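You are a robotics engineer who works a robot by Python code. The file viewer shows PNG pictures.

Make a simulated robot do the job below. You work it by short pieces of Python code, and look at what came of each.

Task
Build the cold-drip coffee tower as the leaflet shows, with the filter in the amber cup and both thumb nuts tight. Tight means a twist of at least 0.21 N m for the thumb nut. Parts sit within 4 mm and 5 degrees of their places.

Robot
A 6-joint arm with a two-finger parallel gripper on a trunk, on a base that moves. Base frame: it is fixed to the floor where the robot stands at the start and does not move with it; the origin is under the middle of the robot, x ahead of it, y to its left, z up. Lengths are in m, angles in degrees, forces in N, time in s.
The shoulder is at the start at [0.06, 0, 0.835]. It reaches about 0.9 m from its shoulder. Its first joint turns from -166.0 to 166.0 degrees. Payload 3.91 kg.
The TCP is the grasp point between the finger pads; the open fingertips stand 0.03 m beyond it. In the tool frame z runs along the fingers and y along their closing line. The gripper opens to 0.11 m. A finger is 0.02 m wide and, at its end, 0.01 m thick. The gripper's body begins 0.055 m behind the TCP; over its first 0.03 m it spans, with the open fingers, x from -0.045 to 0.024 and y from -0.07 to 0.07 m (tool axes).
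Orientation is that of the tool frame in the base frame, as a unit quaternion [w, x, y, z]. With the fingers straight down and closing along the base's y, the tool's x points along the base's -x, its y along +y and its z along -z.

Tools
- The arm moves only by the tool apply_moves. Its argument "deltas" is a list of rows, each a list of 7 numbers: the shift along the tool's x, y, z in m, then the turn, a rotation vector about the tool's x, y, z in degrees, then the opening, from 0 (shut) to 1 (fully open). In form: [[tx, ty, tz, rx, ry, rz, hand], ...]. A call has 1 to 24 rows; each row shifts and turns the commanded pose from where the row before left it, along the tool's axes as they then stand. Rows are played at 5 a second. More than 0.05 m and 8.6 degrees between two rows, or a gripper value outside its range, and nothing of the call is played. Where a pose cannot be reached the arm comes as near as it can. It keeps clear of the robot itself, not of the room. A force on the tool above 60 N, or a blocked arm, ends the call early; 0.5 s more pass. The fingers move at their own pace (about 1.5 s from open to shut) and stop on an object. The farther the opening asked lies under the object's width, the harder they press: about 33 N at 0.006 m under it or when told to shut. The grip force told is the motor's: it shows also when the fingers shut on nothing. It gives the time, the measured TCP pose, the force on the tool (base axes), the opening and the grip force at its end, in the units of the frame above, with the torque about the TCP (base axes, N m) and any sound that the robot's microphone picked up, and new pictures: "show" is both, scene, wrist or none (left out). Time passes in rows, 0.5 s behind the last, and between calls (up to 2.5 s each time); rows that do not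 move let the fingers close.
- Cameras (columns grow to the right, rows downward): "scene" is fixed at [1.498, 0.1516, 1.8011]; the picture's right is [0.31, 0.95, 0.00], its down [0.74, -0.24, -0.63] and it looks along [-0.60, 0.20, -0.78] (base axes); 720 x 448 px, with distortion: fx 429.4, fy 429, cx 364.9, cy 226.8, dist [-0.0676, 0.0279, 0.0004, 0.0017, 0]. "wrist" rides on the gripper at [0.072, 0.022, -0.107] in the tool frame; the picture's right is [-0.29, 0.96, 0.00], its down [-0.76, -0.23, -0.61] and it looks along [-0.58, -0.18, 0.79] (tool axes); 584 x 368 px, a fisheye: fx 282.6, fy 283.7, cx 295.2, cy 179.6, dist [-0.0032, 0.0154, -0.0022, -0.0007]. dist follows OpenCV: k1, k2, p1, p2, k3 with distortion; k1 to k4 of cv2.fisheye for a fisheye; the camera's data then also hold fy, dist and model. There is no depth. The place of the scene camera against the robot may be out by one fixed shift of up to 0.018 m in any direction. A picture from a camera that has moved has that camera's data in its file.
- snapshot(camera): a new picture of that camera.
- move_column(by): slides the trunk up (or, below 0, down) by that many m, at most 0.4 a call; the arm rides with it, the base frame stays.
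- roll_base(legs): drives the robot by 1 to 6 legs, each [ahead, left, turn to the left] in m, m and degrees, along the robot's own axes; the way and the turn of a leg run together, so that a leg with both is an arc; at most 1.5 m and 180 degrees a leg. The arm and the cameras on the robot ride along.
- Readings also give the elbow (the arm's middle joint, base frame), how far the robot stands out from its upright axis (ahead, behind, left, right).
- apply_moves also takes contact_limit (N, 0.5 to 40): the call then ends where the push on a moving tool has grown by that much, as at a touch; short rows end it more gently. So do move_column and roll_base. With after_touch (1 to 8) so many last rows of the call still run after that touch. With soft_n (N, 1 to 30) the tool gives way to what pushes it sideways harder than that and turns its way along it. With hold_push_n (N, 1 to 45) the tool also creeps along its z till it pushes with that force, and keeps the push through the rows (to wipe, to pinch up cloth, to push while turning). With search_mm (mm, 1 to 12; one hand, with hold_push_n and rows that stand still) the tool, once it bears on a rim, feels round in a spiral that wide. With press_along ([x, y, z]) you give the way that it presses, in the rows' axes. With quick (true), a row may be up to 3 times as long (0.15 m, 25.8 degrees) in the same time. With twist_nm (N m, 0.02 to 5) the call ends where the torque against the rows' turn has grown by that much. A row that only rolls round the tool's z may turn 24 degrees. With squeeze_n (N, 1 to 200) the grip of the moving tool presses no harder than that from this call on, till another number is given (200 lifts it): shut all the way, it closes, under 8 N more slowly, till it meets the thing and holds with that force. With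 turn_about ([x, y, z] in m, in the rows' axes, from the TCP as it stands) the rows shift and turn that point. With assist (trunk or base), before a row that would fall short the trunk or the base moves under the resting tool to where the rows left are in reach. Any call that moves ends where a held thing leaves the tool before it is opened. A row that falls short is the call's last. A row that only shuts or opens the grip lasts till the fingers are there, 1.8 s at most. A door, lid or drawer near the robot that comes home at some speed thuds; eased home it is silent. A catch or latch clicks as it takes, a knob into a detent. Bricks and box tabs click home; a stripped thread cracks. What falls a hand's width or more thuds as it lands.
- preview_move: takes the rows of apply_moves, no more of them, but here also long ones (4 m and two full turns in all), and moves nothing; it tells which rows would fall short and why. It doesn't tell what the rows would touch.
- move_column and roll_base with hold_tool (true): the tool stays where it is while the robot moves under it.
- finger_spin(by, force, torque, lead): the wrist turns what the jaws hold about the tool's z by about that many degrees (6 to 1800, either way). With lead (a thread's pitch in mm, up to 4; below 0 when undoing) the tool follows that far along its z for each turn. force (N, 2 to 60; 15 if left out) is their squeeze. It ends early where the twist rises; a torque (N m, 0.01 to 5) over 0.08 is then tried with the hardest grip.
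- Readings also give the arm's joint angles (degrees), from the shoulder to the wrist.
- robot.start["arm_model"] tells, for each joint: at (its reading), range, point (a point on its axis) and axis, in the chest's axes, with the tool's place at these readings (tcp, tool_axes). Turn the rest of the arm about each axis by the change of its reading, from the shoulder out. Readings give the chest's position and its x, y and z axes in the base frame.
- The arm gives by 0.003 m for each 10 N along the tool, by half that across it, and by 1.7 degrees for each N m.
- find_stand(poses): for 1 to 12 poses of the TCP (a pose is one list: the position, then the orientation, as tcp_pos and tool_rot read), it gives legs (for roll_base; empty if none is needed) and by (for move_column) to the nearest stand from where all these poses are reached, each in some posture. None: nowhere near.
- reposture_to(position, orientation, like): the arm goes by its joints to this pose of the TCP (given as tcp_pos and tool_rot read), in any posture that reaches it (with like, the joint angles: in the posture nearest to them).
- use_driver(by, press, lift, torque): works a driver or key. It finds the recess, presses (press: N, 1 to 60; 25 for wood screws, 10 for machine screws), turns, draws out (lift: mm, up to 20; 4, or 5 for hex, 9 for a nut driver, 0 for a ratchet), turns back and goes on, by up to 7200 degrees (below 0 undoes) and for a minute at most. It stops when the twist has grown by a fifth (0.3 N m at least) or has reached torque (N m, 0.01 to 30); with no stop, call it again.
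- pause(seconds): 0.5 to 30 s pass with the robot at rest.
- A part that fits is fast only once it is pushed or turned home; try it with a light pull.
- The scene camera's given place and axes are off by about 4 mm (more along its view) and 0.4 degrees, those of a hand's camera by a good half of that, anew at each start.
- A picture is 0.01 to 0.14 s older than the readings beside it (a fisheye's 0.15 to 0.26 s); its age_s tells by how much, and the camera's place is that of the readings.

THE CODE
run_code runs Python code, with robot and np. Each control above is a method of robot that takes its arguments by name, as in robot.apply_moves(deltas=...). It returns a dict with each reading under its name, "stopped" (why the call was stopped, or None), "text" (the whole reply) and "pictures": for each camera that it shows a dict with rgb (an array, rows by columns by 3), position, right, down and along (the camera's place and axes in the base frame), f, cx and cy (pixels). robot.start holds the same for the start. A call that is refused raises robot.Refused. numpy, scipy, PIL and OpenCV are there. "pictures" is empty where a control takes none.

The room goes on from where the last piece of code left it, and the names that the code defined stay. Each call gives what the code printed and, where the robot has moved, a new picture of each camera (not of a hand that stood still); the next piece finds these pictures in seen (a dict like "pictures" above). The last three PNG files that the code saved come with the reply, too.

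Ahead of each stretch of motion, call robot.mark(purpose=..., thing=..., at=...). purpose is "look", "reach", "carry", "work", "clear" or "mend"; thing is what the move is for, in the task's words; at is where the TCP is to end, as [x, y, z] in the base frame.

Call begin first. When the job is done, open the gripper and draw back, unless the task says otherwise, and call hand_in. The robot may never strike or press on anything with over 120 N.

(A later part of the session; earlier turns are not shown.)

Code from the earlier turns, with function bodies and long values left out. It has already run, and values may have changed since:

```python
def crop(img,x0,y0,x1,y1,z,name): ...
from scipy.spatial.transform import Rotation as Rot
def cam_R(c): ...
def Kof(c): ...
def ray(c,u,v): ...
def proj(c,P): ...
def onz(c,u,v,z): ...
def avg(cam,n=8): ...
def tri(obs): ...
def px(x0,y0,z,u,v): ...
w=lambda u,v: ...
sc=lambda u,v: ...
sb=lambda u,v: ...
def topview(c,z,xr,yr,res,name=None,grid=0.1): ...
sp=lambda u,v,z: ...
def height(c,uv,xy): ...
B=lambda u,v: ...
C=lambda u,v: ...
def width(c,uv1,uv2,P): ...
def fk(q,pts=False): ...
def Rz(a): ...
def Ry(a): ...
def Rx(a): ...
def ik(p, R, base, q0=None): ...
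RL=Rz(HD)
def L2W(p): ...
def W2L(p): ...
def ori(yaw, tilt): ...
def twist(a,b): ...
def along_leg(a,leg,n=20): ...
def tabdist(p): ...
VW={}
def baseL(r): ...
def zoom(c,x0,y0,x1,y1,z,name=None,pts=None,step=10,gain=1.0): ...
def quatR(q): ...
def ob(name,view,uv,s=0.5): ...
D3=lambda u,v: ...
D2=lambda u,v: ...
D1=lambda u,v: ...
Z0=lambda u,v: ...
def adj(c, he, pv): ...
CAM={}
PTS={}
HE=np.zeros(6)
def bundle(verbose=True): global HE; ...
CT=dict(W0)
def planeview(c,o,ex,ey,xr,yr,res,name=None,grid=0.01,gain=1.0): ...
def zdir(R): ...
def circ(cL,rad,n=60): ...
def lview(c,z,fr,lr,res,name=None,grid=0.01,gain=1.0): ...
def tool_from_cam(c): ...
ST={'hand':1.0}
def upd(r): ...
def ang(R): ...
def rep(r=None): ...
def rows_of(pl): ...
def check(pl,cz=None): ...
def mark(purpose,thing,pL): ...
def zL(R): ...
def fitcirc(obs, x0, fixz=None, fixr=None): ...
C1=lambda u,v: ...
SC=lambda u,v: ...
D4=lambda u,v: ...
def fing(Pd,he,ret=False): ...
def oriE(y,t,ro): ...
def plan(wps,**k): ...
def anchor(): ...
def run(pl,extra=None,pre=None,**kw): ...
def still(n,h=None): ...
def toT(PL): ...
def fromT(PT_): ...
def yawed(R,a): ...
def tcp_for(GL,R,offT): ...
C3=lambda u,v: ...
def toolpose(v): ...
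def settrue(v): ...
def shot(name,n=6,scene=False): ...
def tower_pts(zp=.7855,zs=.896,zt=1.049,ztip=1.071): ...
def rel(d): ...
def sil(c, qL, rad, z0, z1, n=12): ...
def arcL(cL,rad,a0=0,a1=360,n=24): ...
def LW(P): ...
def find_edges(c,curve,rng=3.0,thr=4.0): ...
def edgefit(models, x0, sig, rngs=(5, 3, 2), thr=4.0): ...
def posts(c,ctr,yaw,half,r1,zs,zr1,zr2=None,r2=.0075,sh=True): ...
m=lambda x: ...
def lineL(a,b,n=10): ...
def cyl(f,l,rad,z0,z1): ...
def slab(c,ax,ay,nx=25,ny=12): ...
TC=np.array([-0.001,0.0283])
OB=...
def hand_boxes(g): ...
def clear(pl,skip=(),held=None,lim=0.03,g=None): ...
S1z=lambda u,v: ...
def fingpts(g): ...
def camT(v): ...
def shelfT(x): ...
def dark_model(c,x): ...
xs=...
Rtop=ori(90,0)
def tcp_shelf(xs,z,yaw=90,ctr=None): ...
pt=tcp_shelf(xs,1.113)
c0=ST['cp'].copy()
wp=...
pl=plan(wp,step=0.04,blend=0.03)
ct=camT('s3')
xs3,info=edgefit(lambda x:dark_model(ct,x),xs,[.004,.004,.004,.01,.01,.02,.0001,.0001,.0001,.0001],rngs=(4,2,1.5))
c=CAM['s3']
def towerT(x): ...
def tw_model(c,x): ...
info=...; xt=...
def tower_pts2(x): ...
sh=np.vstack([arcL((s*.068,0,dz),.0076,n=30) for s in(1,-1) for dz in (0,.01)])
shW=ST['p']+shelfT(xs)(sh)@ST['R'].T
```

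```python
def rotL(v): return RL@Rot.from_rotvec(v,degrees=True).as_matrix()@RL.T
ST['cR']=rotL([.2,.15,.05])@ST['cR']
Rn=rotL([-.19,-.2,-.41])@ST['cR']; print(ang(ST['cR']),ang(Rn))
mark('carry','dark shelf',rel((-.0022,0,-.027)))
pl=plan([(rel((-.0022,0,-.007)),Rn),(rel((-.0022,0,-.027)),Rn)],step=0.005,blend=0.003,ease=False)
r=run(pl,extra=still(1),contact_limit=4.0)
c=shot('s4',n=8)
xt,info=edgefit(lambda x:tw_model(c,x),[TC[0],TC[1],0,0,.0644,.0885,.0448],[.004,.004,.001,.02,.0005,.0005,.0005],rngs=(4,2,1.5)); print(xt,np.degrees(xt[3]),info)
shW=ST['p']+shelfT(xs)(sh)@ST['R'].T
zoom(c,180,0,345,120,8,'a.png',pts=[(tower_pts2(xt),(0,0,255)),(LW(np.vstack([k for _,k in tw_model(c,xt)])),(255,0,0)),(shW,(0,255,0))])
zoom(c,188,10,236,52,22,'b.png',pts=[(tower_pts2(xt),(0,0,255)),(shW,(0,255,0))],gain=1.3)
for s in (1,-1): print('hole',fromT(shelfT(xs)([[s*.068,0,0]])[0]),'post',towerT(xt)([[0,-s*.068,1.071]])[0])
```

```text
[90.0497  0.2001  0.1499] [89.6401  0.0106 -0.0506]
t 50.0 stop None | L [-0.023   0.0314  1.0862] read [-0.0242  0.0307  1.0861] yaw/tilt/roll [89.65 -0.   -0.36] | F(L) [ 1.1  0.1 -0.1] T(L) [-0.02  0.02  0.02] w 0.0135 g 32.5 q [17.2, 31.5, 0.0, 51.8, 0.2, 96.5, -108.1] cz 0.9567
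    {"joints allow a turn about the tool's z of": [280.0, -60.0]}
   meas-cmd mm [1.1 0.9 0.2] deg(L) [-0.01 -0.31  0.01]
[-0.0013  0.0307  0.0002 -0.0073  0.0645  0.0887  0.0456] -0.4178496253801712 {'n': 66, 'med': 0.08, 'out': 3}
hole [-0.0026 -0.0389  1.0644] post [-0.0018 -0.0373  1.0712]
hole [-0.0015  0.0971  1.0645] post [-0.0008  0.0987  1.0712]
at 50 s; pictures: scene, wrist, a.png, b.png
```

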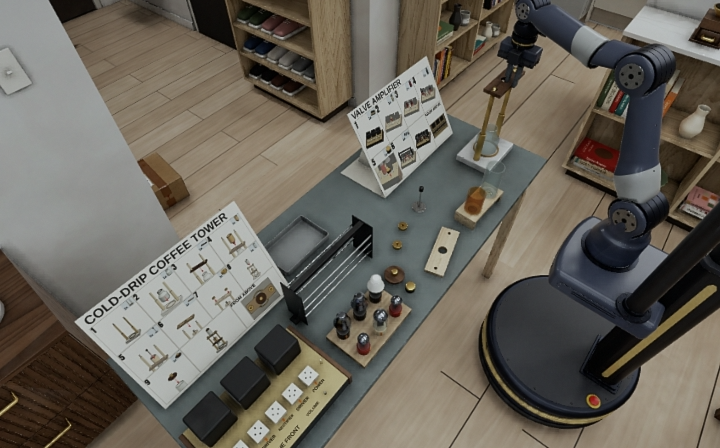

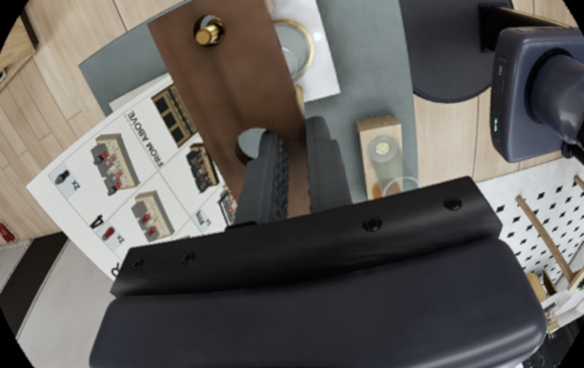

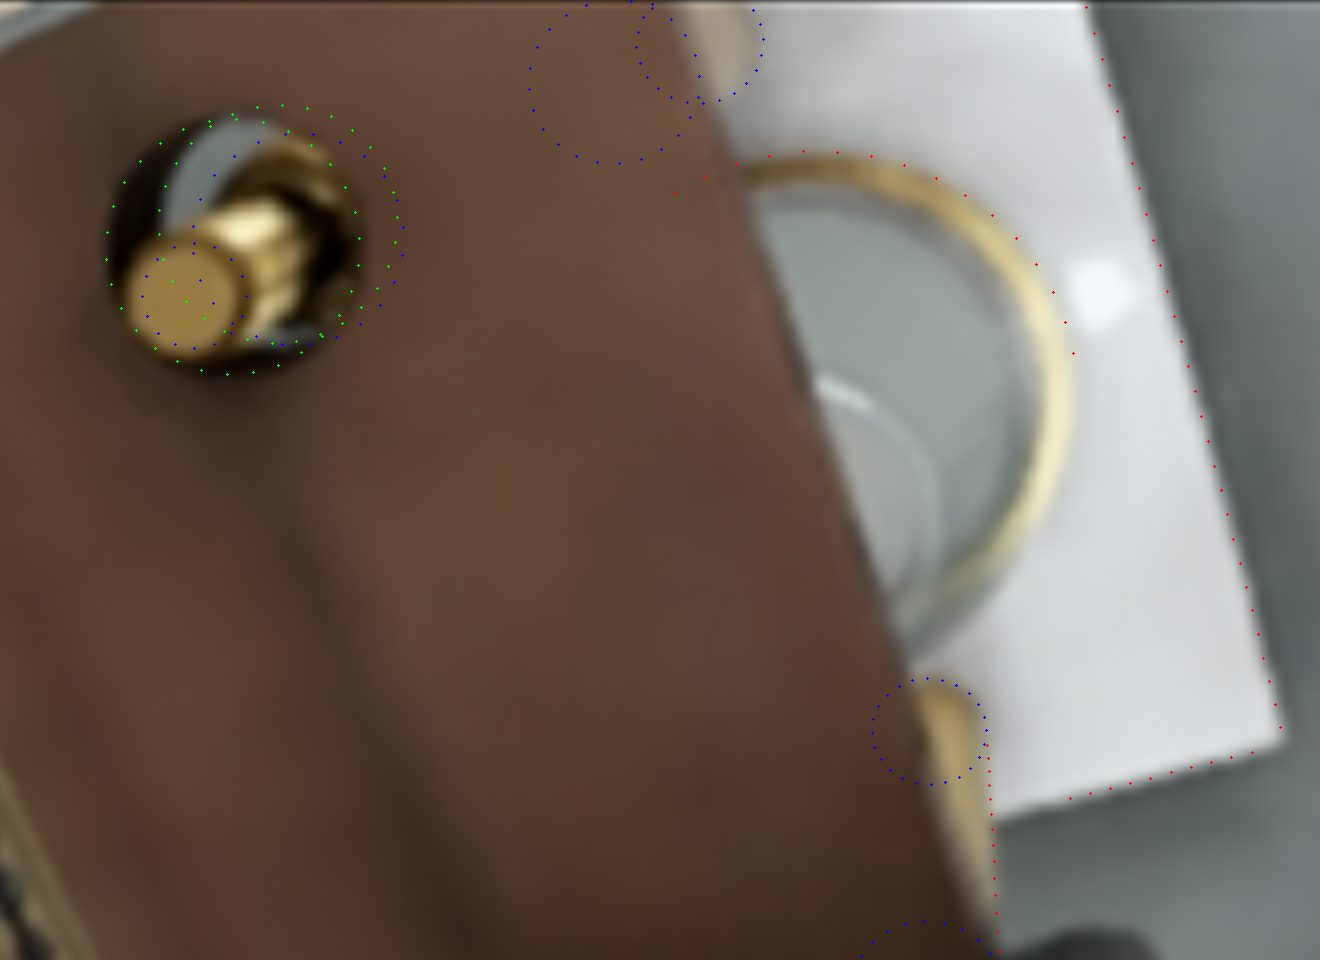

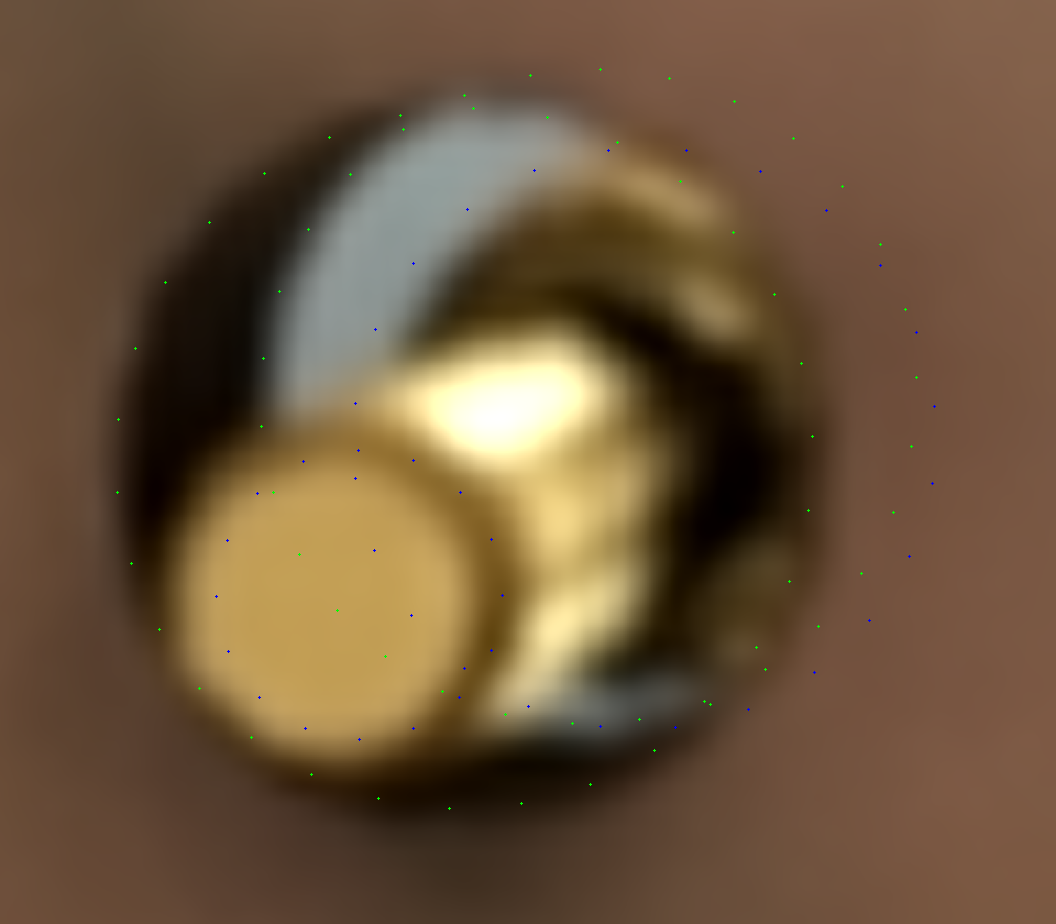

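```python
xh,info=edgefit(lambda x:[(c,arcL((x[0],x[1],1.0644),x[2],n=36))],[-.0026,-.0389,.0076],[.002,.002,.0002],rngs=(1.5,1.2),thr=6); print('hole',xh,info)
xtip,info=edgefit(lambda x:[(c,arcL((x[0],x[1],1.072),x[2],n=24))],[-.0014,-.0373,.0031],[.002,.002,.0005],rngs=(2,1.5)); print('tip',xtip,info)
Zs=lambda u,v:px(188,10,22,u,v)
print('shoulder',fitcirc([(c,[Zs(*p) for p in [(402,350),(440,280),(490,222),(560,180),(560,690),(690,665)]])],[-.0018,-.0373,1.049,.0065],fixz=1.049))
```

```text
hole [-0.0027 -0.0386  0.0078] {'n': 32, 'med': 0.36, 'out': 1}
tip [-0.0013 -0.0374  0.003 ] {'n': 22, 'med': 0.14, 'out': 0}
shoulder (array([-0.0017, -0.0376,  1.049 ,  0.0061]), np.float64(0.38))
at 50 s; pictures: none, as the robot has not moved
```

```python
wp=[(rel((.001,.0011,-.003)),None),(rel((.001,.0011,-.163)),None)]
pl=plan(wp,step=0.01,blend=0.001,ease=False); check(pl); clear(pl,g=0.028)
mark('carry','dark shelf',rel((.001,.0011,-.158)))
r=run(pl,contact_limit=5.0)
c=shot('s5',n=6,scene=True); zoom(CAM['Ss5'],450,50,560,190,7,'c.png',gain=1.3); zoom(c,130,0,450,230,4.6,'b.png',gain=1.2)
print(fromT(shelfT(xs)([[0,0,0.0105]])[0]))
```

```text
rows 17 max step [0. 1. 2. 0. 2. 0. 0.] min [  17.   32.   52.   -0.   71. -108.    0.] max [  17.   38.   71.   -0.   95. -108.    0.]
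{'postA': (0.0079, 'bcam', [-0.023, 0.032, 0.993]), 'postB': (0.0156, 'stalk', [-0.023, 0.032, 0.939]), 'carafe': (0.0146, 't-', [-0.023, 0.032, 0.923])}
t 57.1 stop stopped in row 17: the force on the tool changed by as much as was asked; the commanded pose now lies on the row's line, as far along as the tool got | L [-0.0217  0.032   0.9308] read [-0.0229  0.0317  0.9301] yaw/tilt/roll [89.71  0.06 -0.11] | F(L) [-1.5 -0.2 -0.7] T(L) [-0.01  0.06 -0.01] w 0.0135 g 33.0 q [17.0, 36.5, 0.0, 71.0, 0.1, 72.5, -108.0] cz 0.9566
    {"joints allow a turn about the tool's z of": [280.0, -60.0], 'stopped in row 17': "the force on the tool changed by as much as was asked; the commanded pose now lies on the row's line, as far along as the tool got"}
   meas-cmd mm [0. 0. 0.] deg(L) [0. 0. 0.]
[-0.0008  0.0298  0.8984]
at 57 s; pictures: scene, wrist, c.png, b.png
```

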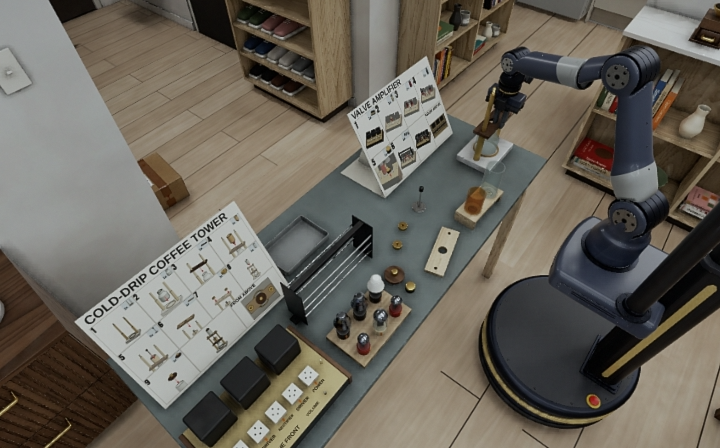

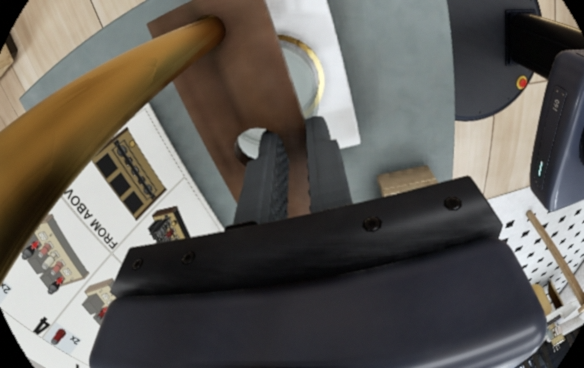

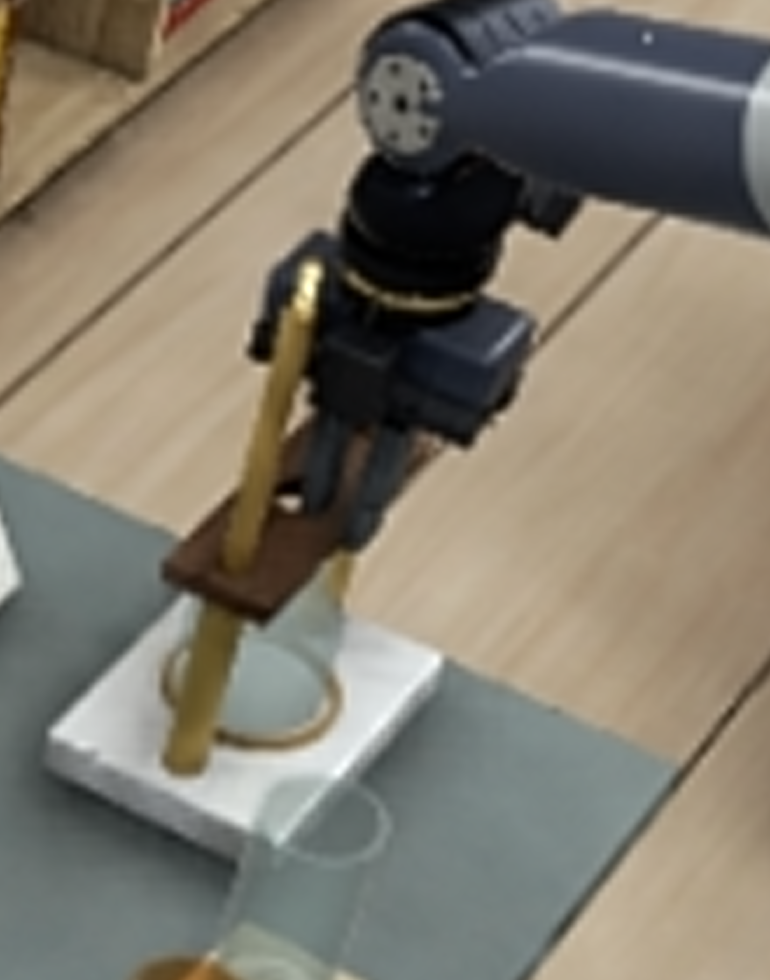

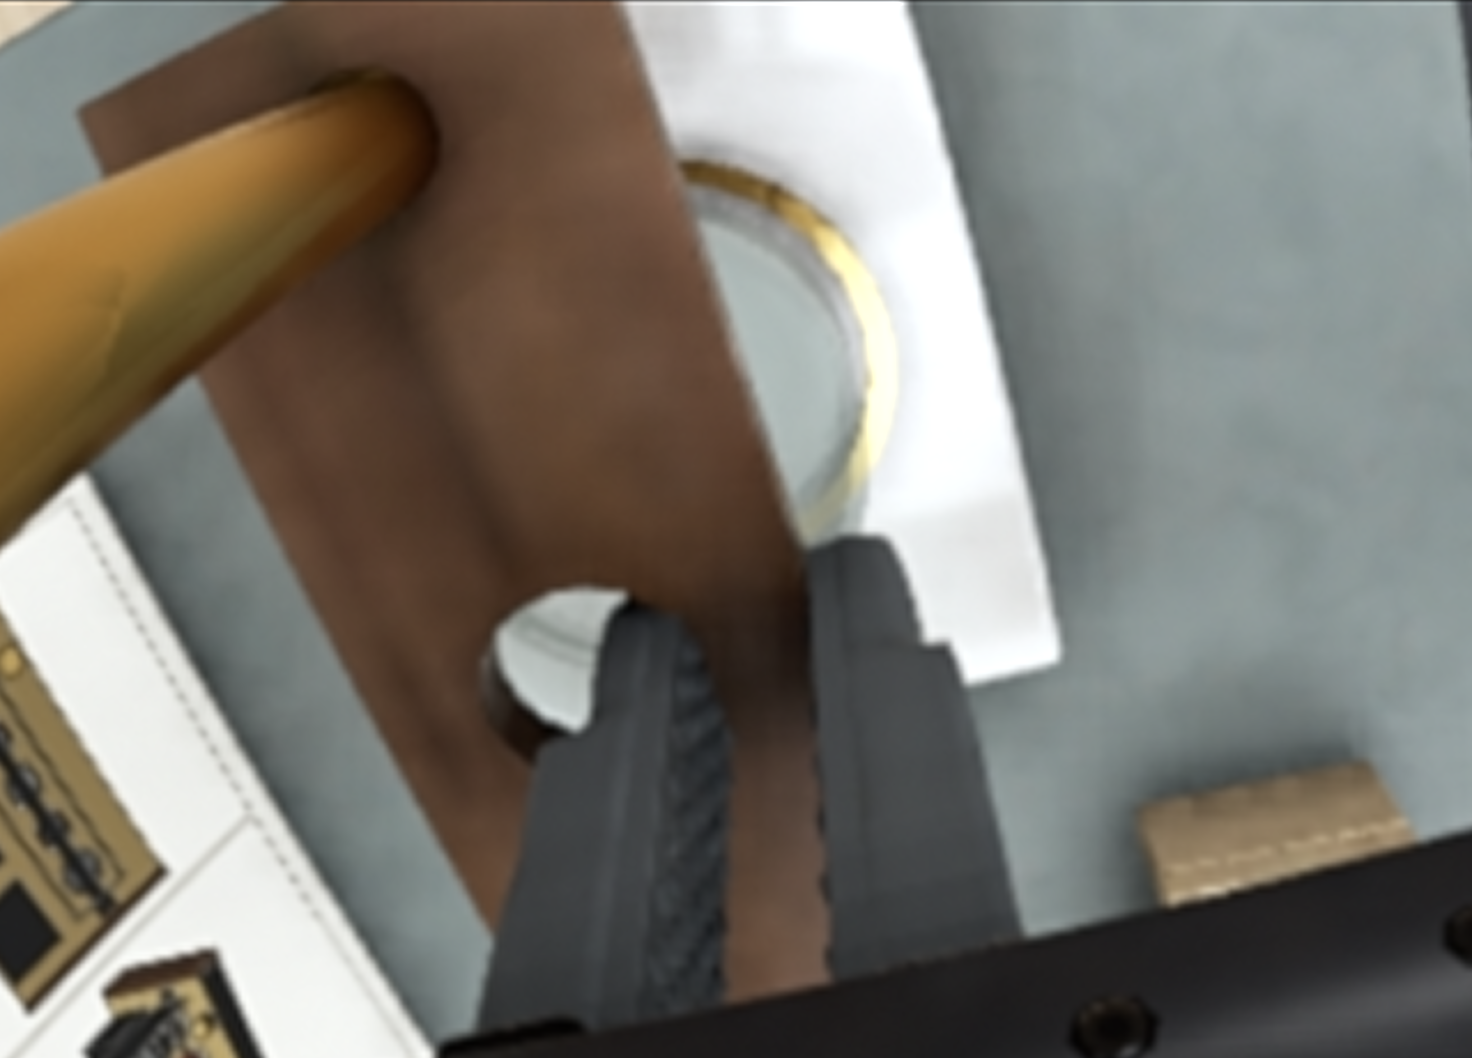

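```python
OB['postA']=np.vstack([cyl(TC[0],TC[1]+.068,.0108,.787,.896),cyl(TC[0],TC[1]+.068,.0062,.896,1.049),cyl(TC[0],TC[1]+.068,.004,1.049,1.072)])
OB['postB']=OB['postA']-[0,.136,0]
c0=ST['cp'].copy(); hd=0.027/0.11
for yw,th in [(-15,32),(-20,35),(10,32),(0,30)]:
    Rcup=ori(yw,th); Gq=np.array([-.1078,.3165,.858]); pre=Gq-0.095*zL(Rcup)
    wp=[(c0+[0,0,.03],None,hd),((-.12,.035,1.0),ori(85,0),.35),((-.15,.19,1.01),ori(35,12),.55),(pre+[0,0,.02],ori(yw+8,th-5),.66),(pre,Rcup,.66)]
    pl=plan(wp,h0=hd,step=0.042,dstep=8); print(yw,th); Q=check(pl); print(np.round(Q[-1])); clear(pl)
    pl2=plan([(Gq-0.02*zL(Rcup),Rcup,.62)],p0=pre,R0=Rcup,h0=.66); clear(pl2)
    b=ST['r']['robot x, y, heading']; print(np.round(ik(L2W(Gq-0.02*zL(Rcup)),Rcup,(*b,.9566),np.insert(Q[-1,:6],2,0))[0]))
```

```text
-15 32
rows 18 max step [ 7.  6.  6.  9.  6. 20.  0.] min [ -36.    2.   68.  -38.   41. -108.    0.] max [ 19.  36. 114.   8.  77.  75.   0.]
[-36.   9. 114. -38.  41.  75.   0.]
{'postA': (0.0083, 'bcam', [-0.022, 0.032, 0.937]), 'postB': (0.0151, 'stalk', [-0.022, 0.032, 0.937]), 'carafe': (0.0272, 't-', [-0.022, 0.032, 0.937])}
{'glass': (0.0151, 't-', [-0.118, 0.319, 0.875]), 'cup': (0.0071, 't+', [-0.122, 0.32, 0.882])}
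[-30.  21.   0. 113. -48.  30.  83.]
-20 35
rows 19 max step [ 7.  6.  6.  9.  6. 20.  0.] min [ -40.    2.   68.  -44.   43. -108.    0.] max [ 19.  36. 114.   8.  77.  88.   0.]
[-40.  11. 114. -44.  44.  88.   0.]
{'postA': (0.0083, 'bcam', [-0.022, 0.032, 0.937]), 'postB': (0.0151, 'stalk', [-0.022, 0.032, 0.937]), 'carafe': (0.0271, 't-', [-0.022, 0.032, 0.937])}
{'glass': (0.0144, 't-', [-0.119, 0.32, 0.874]), 'cup': (0.0071, 't+', [-0.123, 0.322, 0.881])}
[-33.  23.   0. 113. -55.  33.  96.]
10 32
rows 16 max step [ 8.  6.  6.  8. 10. 17.  0.] min [ -24.    2.   68.  -15.   26. -108.    0.] max [ 19.  36. 119.   9.  77.  24.   0.]
[-24.   4. 119. -15.  26.  24.   0.]
{'postA': (0.0083, 'bcam', [-0.022, 0.032, 0.937]), 'postB': (0.0151, 'stalk', [-0.022, 0.032, 0.937]), 'glass': (0.0137, 't-', [-0.157, 0.308, 0.939]), 'carafe': (0.027, 't-', [-0.022, 0.032, 0.937])}
{'glass': (0.0031, 'rail', [-0.118, 0.315, 0.875]), 'cup': (0.007, 't+', [-0.118, 0.315, 0.875])}
[-22.  19.   0. 118. -24.  14.  33.]
0 30
rows 16 max step [ 8.  6.  6.  9.  8. 21.  0.] min [ -28.    3.   68.  -25.   33. -108.    0.] max [ 19.  36. 116.   8.  77.  45.   0.]
[-28.   6. 116. -25.  33.  45.   0.]
{'postA': (0.0083, 'bcam', [-0.022, 0.032, 0.937]), 'postB': (0.0151, 'stalk', [-0.022, 0.032, 0.937]), 'glass': (0.0196, 't-', [-0.155, 0.316, 0.94]), 'carafe': (0.0272, 't-', [-0.022, 0.032, 0.937])}
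{'glass': (0.0111, 'rail', [-0.118, 0.316, 0.875]), 'cup': (0.007, 't+', [-0.118, 0.316, 0.875])}
[-25.  19.   0. 115. -34.  21.  53.]
at 57 s; pictures: none, as the robot has not moved
```

```python
Rcup=ori(-8,33); pre=Gq-0.09*zL(Rcup)
mark('clear','dark shelf',c0+[0,0,.03])
run(None,extra=still(1,hd))
wp=[(c0+[0,0,.03],None,hd),((-.12,.035,1.0),ori(85,0),.35),((-.15,.19,1.01),ori(35,12),.55),(pre+[0,0,.025],ori(0,28),.66),(pre,Rcup,.66)]
pl=plan(wp,h0=hd,step=0.042,dstep=7.5,blend=0.03); check(pl); clear(pl)
mark('reach','amber cup',pre); run(pl,extra=still(1))
c=shot('u1',scene=True); zoom(c,100,0,450,220,4.3,'b.png',gain=1.1); zoom(CAM['Su1'],440,60,560,240,6,'c.png',gain=1.3)
```

```text
t 57.6 stop None | L [-0.0213  0.0308  0.9315] read [-0.0226  0.0301  0.9301] yaw/tilt/roll [89.6  -0.01  0.06] | F(L) [ 0.4 -0.3  0.7] T(L) [-0.02 -0.01  0.  ] w 0.0278 g 0.0 q [16.9, 36.7, 0.0, 70.8, 0.1, 72.5, -108.0] cz 0.9567
    {'mean force': [0.36, 0.86, -0.21], "joints allow a turn about the tool's z of": [280.0, -60.0]}
   meas-cmd mm [ 0.4 -1.1  0.6] deg(L) [-0.07  0.16 -0.1 ]
rows 18 max step [ 7.  6.  6. 11.  7. 21.  0.] min [ -33.    2.   68.  -38.   35. -108.    0.] max [ 19.  36. 117.   8.  77.  67.   0.]
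{'postA': (0.0083, 'bcam', [-0.022, 0.032, 0.937]), 'postB': (0.0151, 'stalk', [-0.022, 0.032, 0.937]), 'glass': (0.0245, 't-', [-0.156, 0.323, 0.933]), 'carafe': (0.0272, 't-', [-0.022, 0.032, 0.937])}
t 63.2 stop None | L [-0.1573  0.3228  0.9323] read [-0.1573  0.3236  0.9328] yaw/tilt/roll [-7.93 32.96 -0.19] | F(L) [ 0.4 -0.1  0.9] T(L) [-0.01 -0.02  0.03] w 0.0275 g 0.1 q [-33.9, 7.6, 0.0, 116.9, -37.8, 35.4, 67.9] cz 0.9553
    {"joints allow a turn about the tool's z of": [100.0, -240.0]}
   meas-cmd mm [-1.  -0.5 -1.2] deg(L) [-0.15  0.06 -0.03]
at 63 s; pictures: scene, wrist, b.png, c.png
```

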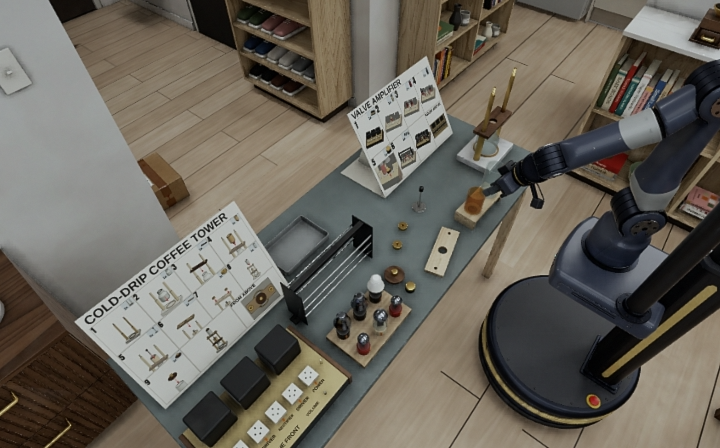

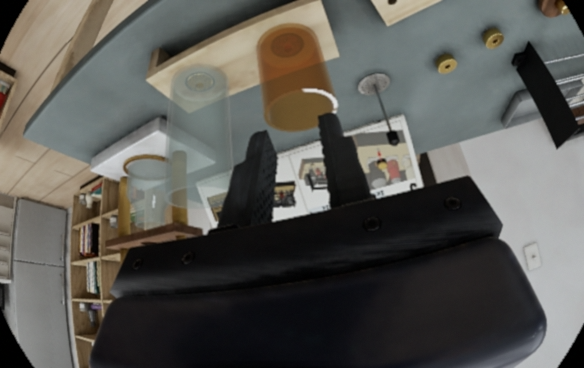

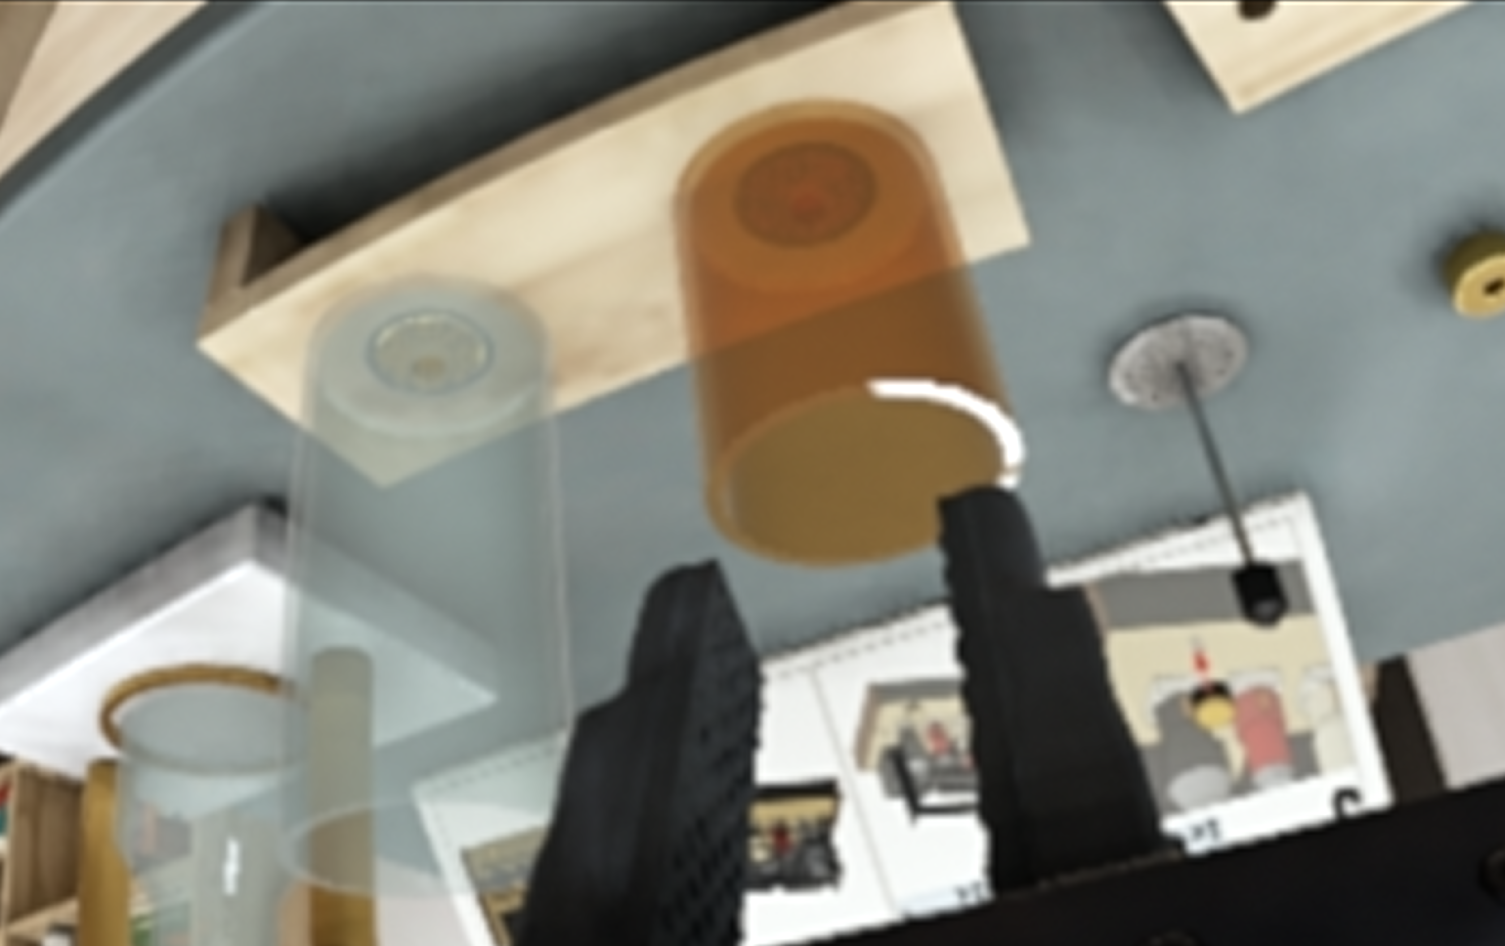

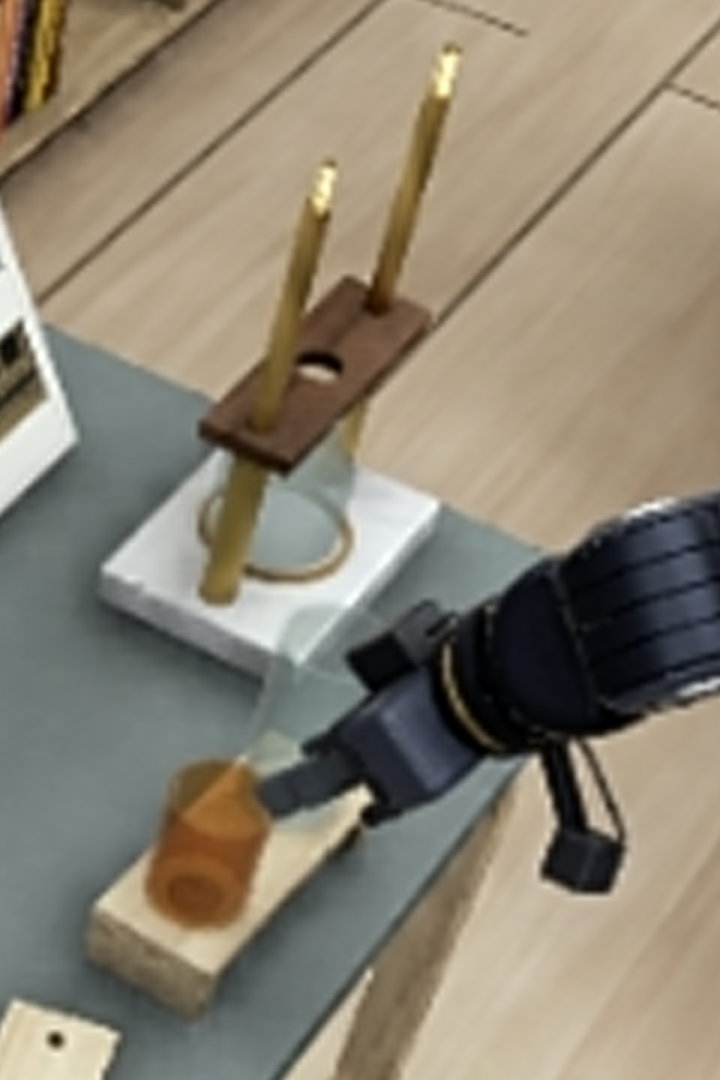

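```python
def still(n,h=None): return [[0,0,0,0,0,0,h] for _ in range(n)]
_run=run
def run(pl,extra=None,pre=None,**kw):
    rows=(pre or [])+(rows_of(pl) if pl is not None else [])+(extra or []); h=ST['hand']; out=[]
    for w_ in rows:
        w_=list(w_); h=h if w_[6] is None else w_[6]; w_[6]=h; out.append(w_)
    return _run(None,extra=out,**kw)
U1=lambda u,v:px(100,0,4.3,u,v)
ob('fbase','u1',U1(1180,361),.5); ob('leafL','u1',U1(1306,491),.6); ob('pFL','u1',U1(250,560),.6); ob('pBL','u1',U1(497,698),.7); ob('lR','u1',U1(1258,3),1.0); ob('n1','u1',(447.5,66.3),.8)
ob('leafR','u1',U1(412,790),.7); ob('fknob','u1',U1(1258,593),.8)
ob('rkBL','u1',U1(1030,243),.5); ob('rkBL','d4',D4(900,298),.5); ob('rkBL','d3',D3(840,298),.5); ob('rkBL','S',C(966,327),.6)
ob('rkFR','u1',U1(196,342),.5); ob('rkFR','d4',D4(545,256),.5); ob('rkFR','d3',D3(468,257),.5); ob('rkFR','S',B(586,957),.6)
ob('cupH','u1',U1(806,194),.5); ob('cupH','d4',D4(811,252),.7); ob('cupH','d3',D3(742,250),.7); ob('cupH','S',B(370,1072),.7)
ob('glH','u1',U1(429,354),.5); ob('glH','d4',D4(641,291),.7); ob('glH','d3',D3(567,296),.7); ob('glH','S',B(484,963),.7); ob('glH','d2',D2(800,557),.7)
bundle(['rkBL','rkFR','cupH','glH','fbase','fknob','crim','grim','n1','n2'])
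c=CAM['u1']; settrue('u1'); rep()
q=W2L(PTS['cupH'])
def cup_model(c,x): return [(c,k) for k in sil(c,x[:2],x[2],.808,x[3]-.004,14)]+[(c,arcL((x[0],x[1],x[3]),x[2],-80,20,14)),(c,arcL((x[0],x[1],x[4]),x[2],130,250,16))]
xc,info=edgefit(lambda x:cup_model(c,x),[q[0],q[1],.026,.869,q[2]],[.001,.002,.002,.004,.002],rngs=(5,3,2)); print(xc,info)
zoom(c,150,10,350,220,5.5,'a.png',pts=[(LW(np.vstack([k for _,k in cup_model(c,xc)]+[arcL((xc[0],xc[1],xc[3]),xc[2],n=50),arcL((xc[0],xc[1],xc[3]),xc[2]-.003,n=50),arcL((q[0],q[1],q[2]),.0135)])),(0,0,255))],gain=1.2)
```

```text
HE mm [-1.3311 -0.069  -1.7746] deg [-0.2441  0.1075 -0.1282] sd [0.294  0.5102 0.9079] [0.0794 0.07   0.0821]
0 [-0.3  0.3 -0.3] [-0.01  0.04  0.03] rms 0.3 []
S [ 9.  -4.9 -7.5] [-0.28 -0.16  0.4 ] rms 0.3 [('glH', [-1.1, 0.3])]
c1 [ 0.6 -0.7 -0.5] [-0.01 -0.03  0.02] rms 0.41 []
c2 [-0.2 -0.3  0.3] [-0.    0.01  0.02] rms 0.26 []
c3 [ 0.6  1.5 -0.2] [ 0.01 -0.04 -0.06] rms 0.3 []
c4 [-0.7  1.2 -1.5] [ 0.06 -0.   -0.03] rms 0.06 []
c5 [ 0.5 -0.2 -0. ] [-0.   -0.01  0.02] rms 0.02 []
c6 [ 1.1 -0.4  0.2] [-0.02  0.01  0.03] rms 0.19 []
d1 [ 0.4 -0.1  0.2] [-0.03 -0.04 -0.02] rms 0.25 []
d2 [-0.1 -0.2 -0.2] [-0.03  0.04 -0.01] rms 0.3 []
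d3 [-0.1 -1.  -0.2] [-0.01 -0.02  0.1 ] rms 0.29 []
d4 [-0.5 -0.2  0.4] [0.   0.02 0.03] rms 0.33 []
s1 [-1.1  0.6  0.7] [ 0.02  0.06 -0.04] rms 0.23 []
u1 [-0.1 -0.2  1. ] [-0.04  0.03  0.01] rms 0.31 []
fbase [0.042  0.3837 0.7628] [0.8 0.8 1.2]
fknob [0.0424 0.3834 0.8443] [1.  0.9 1.3]
n1 [0.0334 0.4852 0.7745] [1.1 1.1 1.4]
n2 [0.0054 0.5534 0.7723] [1.2 1.3 2.4]
grim [-0.1121  0.2272  0.9116] [1.3 1.1 2.3]
crim [-0.1075  0.3165  0.8694] [1.4 1.3 2.6]
rkBL [-0.0701  0.355   0.7984] [1.2 0.9 1.6]
rkFR [-0.1483  0.1879  0.7965] [1.3 0.9 1.7]
cupH [-0.108   0.3173  0.799 ] [1.5 0.8 1.9]
glH [-0.1133  0.2278  0.7998] [1.4 0.8 1.6]
t 63.2 stop None | L [-0.1571  0.323   0.9334] read [-0.1573  0.3236  0.9328] yaw/tilt/roll [-7.93 33.   -0.16] | F(L) [ 0.4 -0.1  0.9] T(L) [-0.01 -0.02  0.03] w 0.0275 g 0.1 q [-33.9, 7.6, 0.0, 116.9, -37.8, 35.4, 67.9] cz 0.9553
    {"joints allow a turn about the tool's z of": [100.0, -240.0]}
[-0.1076  0.317   0.0265  0.871   0.8008] {'n': 56, 'med': 0.13, 'out': 1}
at 63 s; pictures: a.png
```

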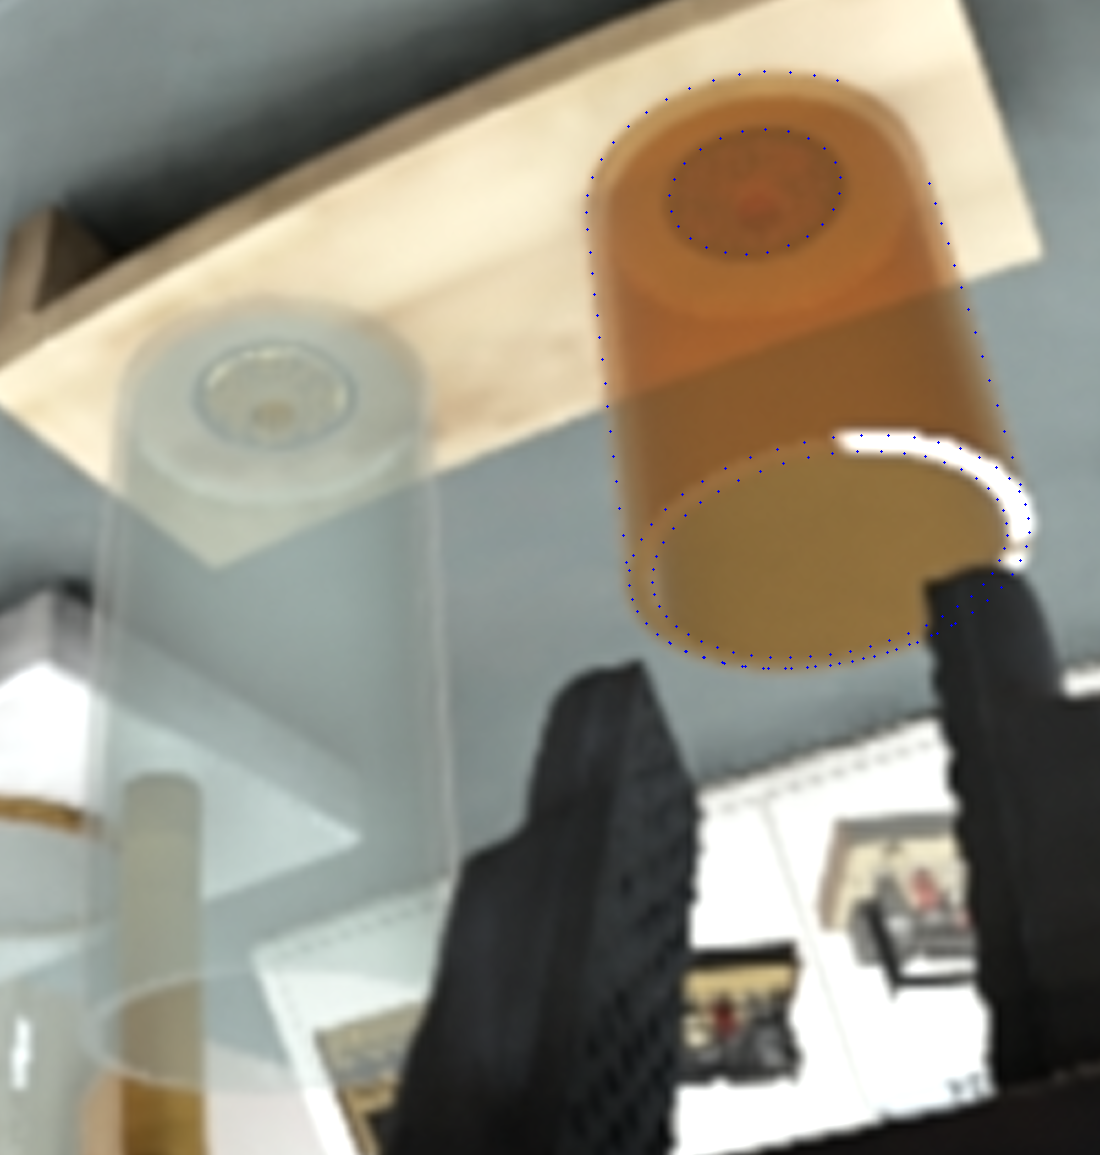

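```python
Gq=np.array([xc[0],xc[1],.857]); off=ST['cp']-W2L(ST['p']); tq=Gq-0.018*zL(Rcup)+off*0.7
print(off)
mark('reach','amber cup',tq)
pl=plan([(tq,None,.62)],h0=.62,step=0.022); clear(pl)
run(pl,pre=still(1,.62),extra=still(1)+still(2,0.0),squeeze_n=22)
c=shot('u2',scene=False)
xc2,info=edgefit(lambda x:cup_model(c,x)[:2]+[(c,arcL((x[0],x[1],x[3]),x[2],-45,45,14)),(c,arcL((x[0],x[1],x[3]-.0702),x[2],130,250,16))],[xc[0],xc[1],.0265,.871,.8],[.003,.003,.0001,.003,.002],rngs=(5,3,2)); print(xc2,info)
cup_T=toT((xc2[0],xc2[1],xc2[3])); Rgr=ST['R'].copy(); cRgr=ST['cR'].copy(); print(cup_T)
zoom(c,200,0,400,220,5,'a.png',pts=[(LW(np.vstack([arcL((xc2[0],xc2[1],xc2[3]-h),xc2[2],n=50) for h in(0,.0702)])),(0,0,255))],gain=1.2)
```

```text
[0.0008 0.0004 0.0001]
{'glass': (0.0145, 'f-', [-0.117, 0.319, 0.872]), 'cup': (0.0064, 't-', [-0.117, 0.319, 0.872])}
t 66.8 stop None | L [-0.1165  0.3179  0.8727] read [-0.1184  0.3194  0.8719] yaw/tilt/roll [-7.94 33.22 -0.12] | F(L) [ 0.2  0.7 -1. ] T(L) [0.01 0.01 0.02] w 0.0534 g 19.0 q [-29.2, 20.4, 0.0, 115.9, -51.3, 24.3, 80.0] cz 0.9553
    {'mean force': [-0.12, 0.01, 0.03], "joints allow a turn about the tool's z of": [90.0, -250.0]}
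   meas-cmd mm [ 0.3 -0.7  0.6] deg(L) [-0.13 -0.2  -0.  ]
[-0.1059  0.3161  0.027   0.8721  0.8   ] {'n': 57, 'med': 0.2, 'out': 3}
[-0.0086 -0.0003  0.0064]
at 67 s; pictures: scene, wrist, a.png
```

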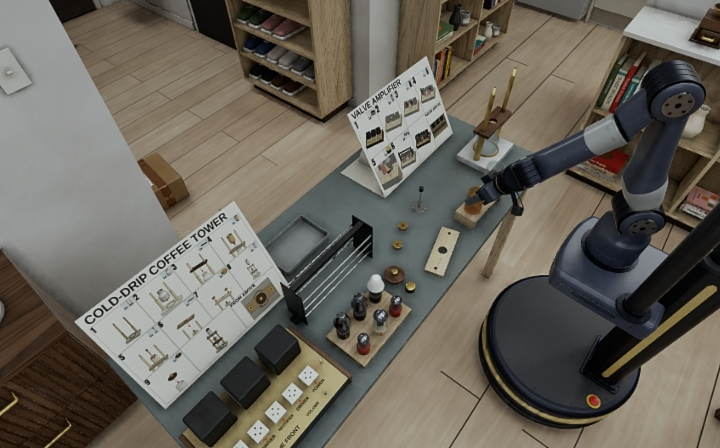

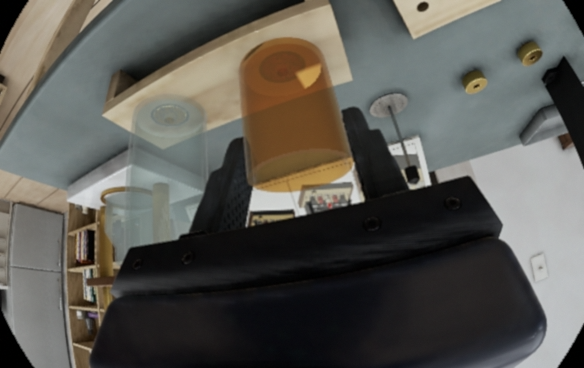

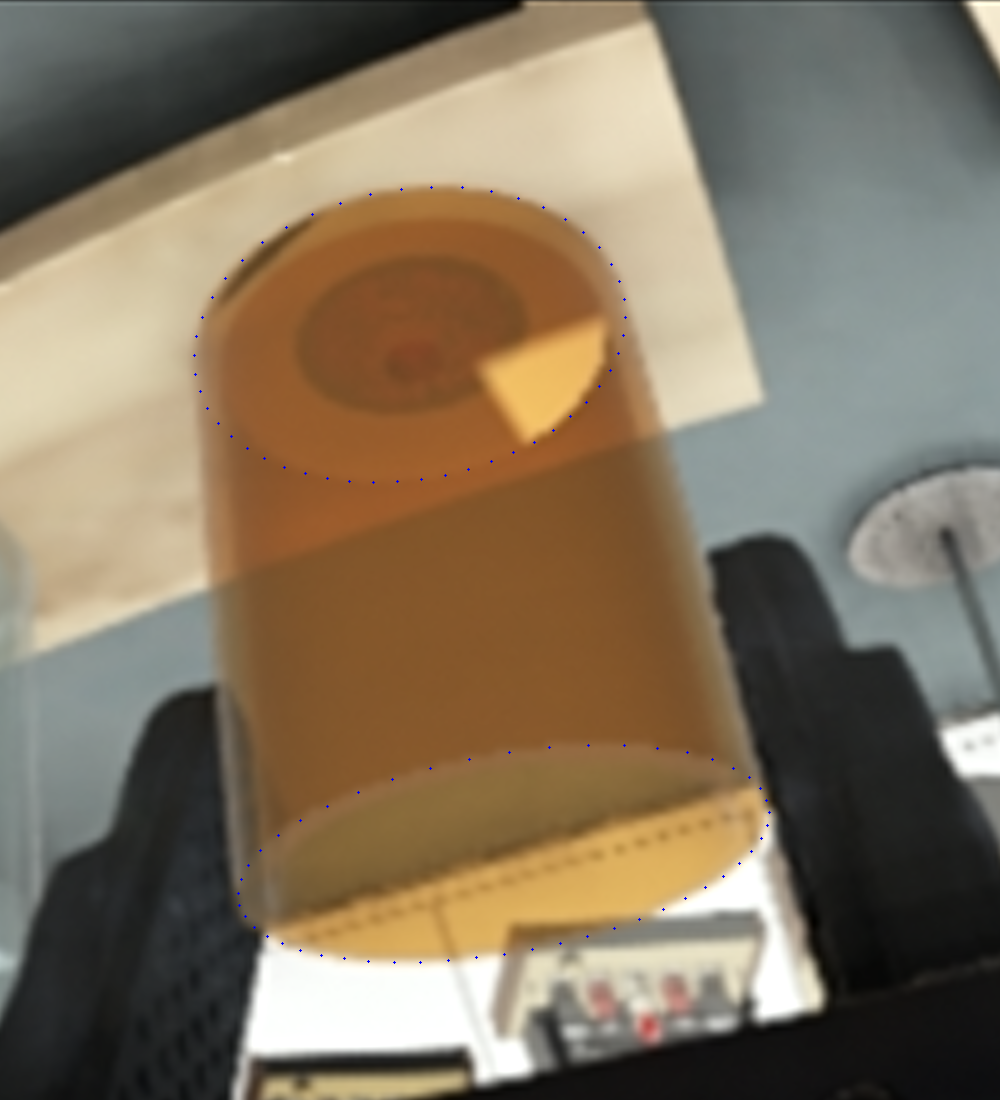

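```python
del OB['cup']
OB['dshelf']=slab((TC[0],TC[1],.908),(.028,0,0),(0,.085,0),12,30)
R1=yawed(ST['cR'],8); R0_=ST['cR'].copy()
g0=W2L(L2W(ST['cp'])+ST['cR']@cup_T)
wp=[(tcp_for(g0+[0,0,.07],R0_,cup_T),R0_),(tcp_for((-.105,.28,1.035),R0_,cup_T),yawed(R0_,2)),(tcp_for((-.095,.03,1.035),R1,cup_T),R1),(tcp_for((TC[0],TC[1]+.0005,1.016),R1,cup_T),R1)]
pl=plan(wp,step=0.04,blend=0.045); check(pl)
def heldpts(pl,offT,Rup,rad,h0,h1,skip=()):
    best={}
    for p,R,h in pl[1]:
        g=p+RL.T@R@offT
        for on,P in OB.items():
            if on in skip: continue
            d=np.hypot(np.maximum(np.linalg.norm(P[:,:2]-g[:2],axis=1)-rad,0),np.maximum(np.maximum(g[2]+h0-P[:,2],P[:,2]-g[2]-h1),0)).min()
            if d<best.get(on,(0.03,))[0]: best[on]=(round(float(d),4),np.round(g,3).tolist())
    print('held',best)
clear(pl,g=.054); heldpts(pl,cup_T,None,.027,-.105,0,skip=('rack',))
mark('carry','amber cup',wp[-1][0]); run(pl,extra=still(1))
c=shot('u3',scene=True); zoom(c,130,0,480,220,4.3,'b.png',gain=1.1); zoom(CAM['Su3'],460,60,540,170,10,'c.png',gain=1.3)
```

```text
rows 14 max step [ 8.  6.  5.  8.  5. 13.  0.] min [-29.  -1.  85. -45.  27. -36.   0.] max [ 25.  20. 114.  19.  47.  72.   0.]
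{'postA': (0.0134, 'rail', [-0.012, 0.029, 1.017]), 'postB': (0.0134, 'rail', [-0.012, 0.029, 1.017]), 'glass': (0.0197, 'rail', [-0.117, 0.319, 0.878])}
held {'glass': (0.0092, [-0.105, 0.271, 1.026]), 'dshelf': (0.003, [-0.001, 0.029, 1.016])}
t 70.9 stop None | L [-0.0126  0.0283  1.0185] read [-0.0129  0.0289  1.0181] yaw/tilt/roll [-0.23 32.82 -0.01] | F(L) [ 0.5 -0.3 -0.8] T(L) [ 0.03  0.01 -0.02] w 0.0534 g 19.2 q [21.6, 19.6, 0.0, 85.8, 17.3, 45.1, -31.7] cz 0.9553
    {"joints allow a turn about the tool's z of": [200.0, -140.0]}
   meas-cmd mm [-0.9 -0.9  1.8] deg(L) [-0.01  0.18 -0.23]
at 71 s; pictures: scene, wrist, b.png, c.png
```

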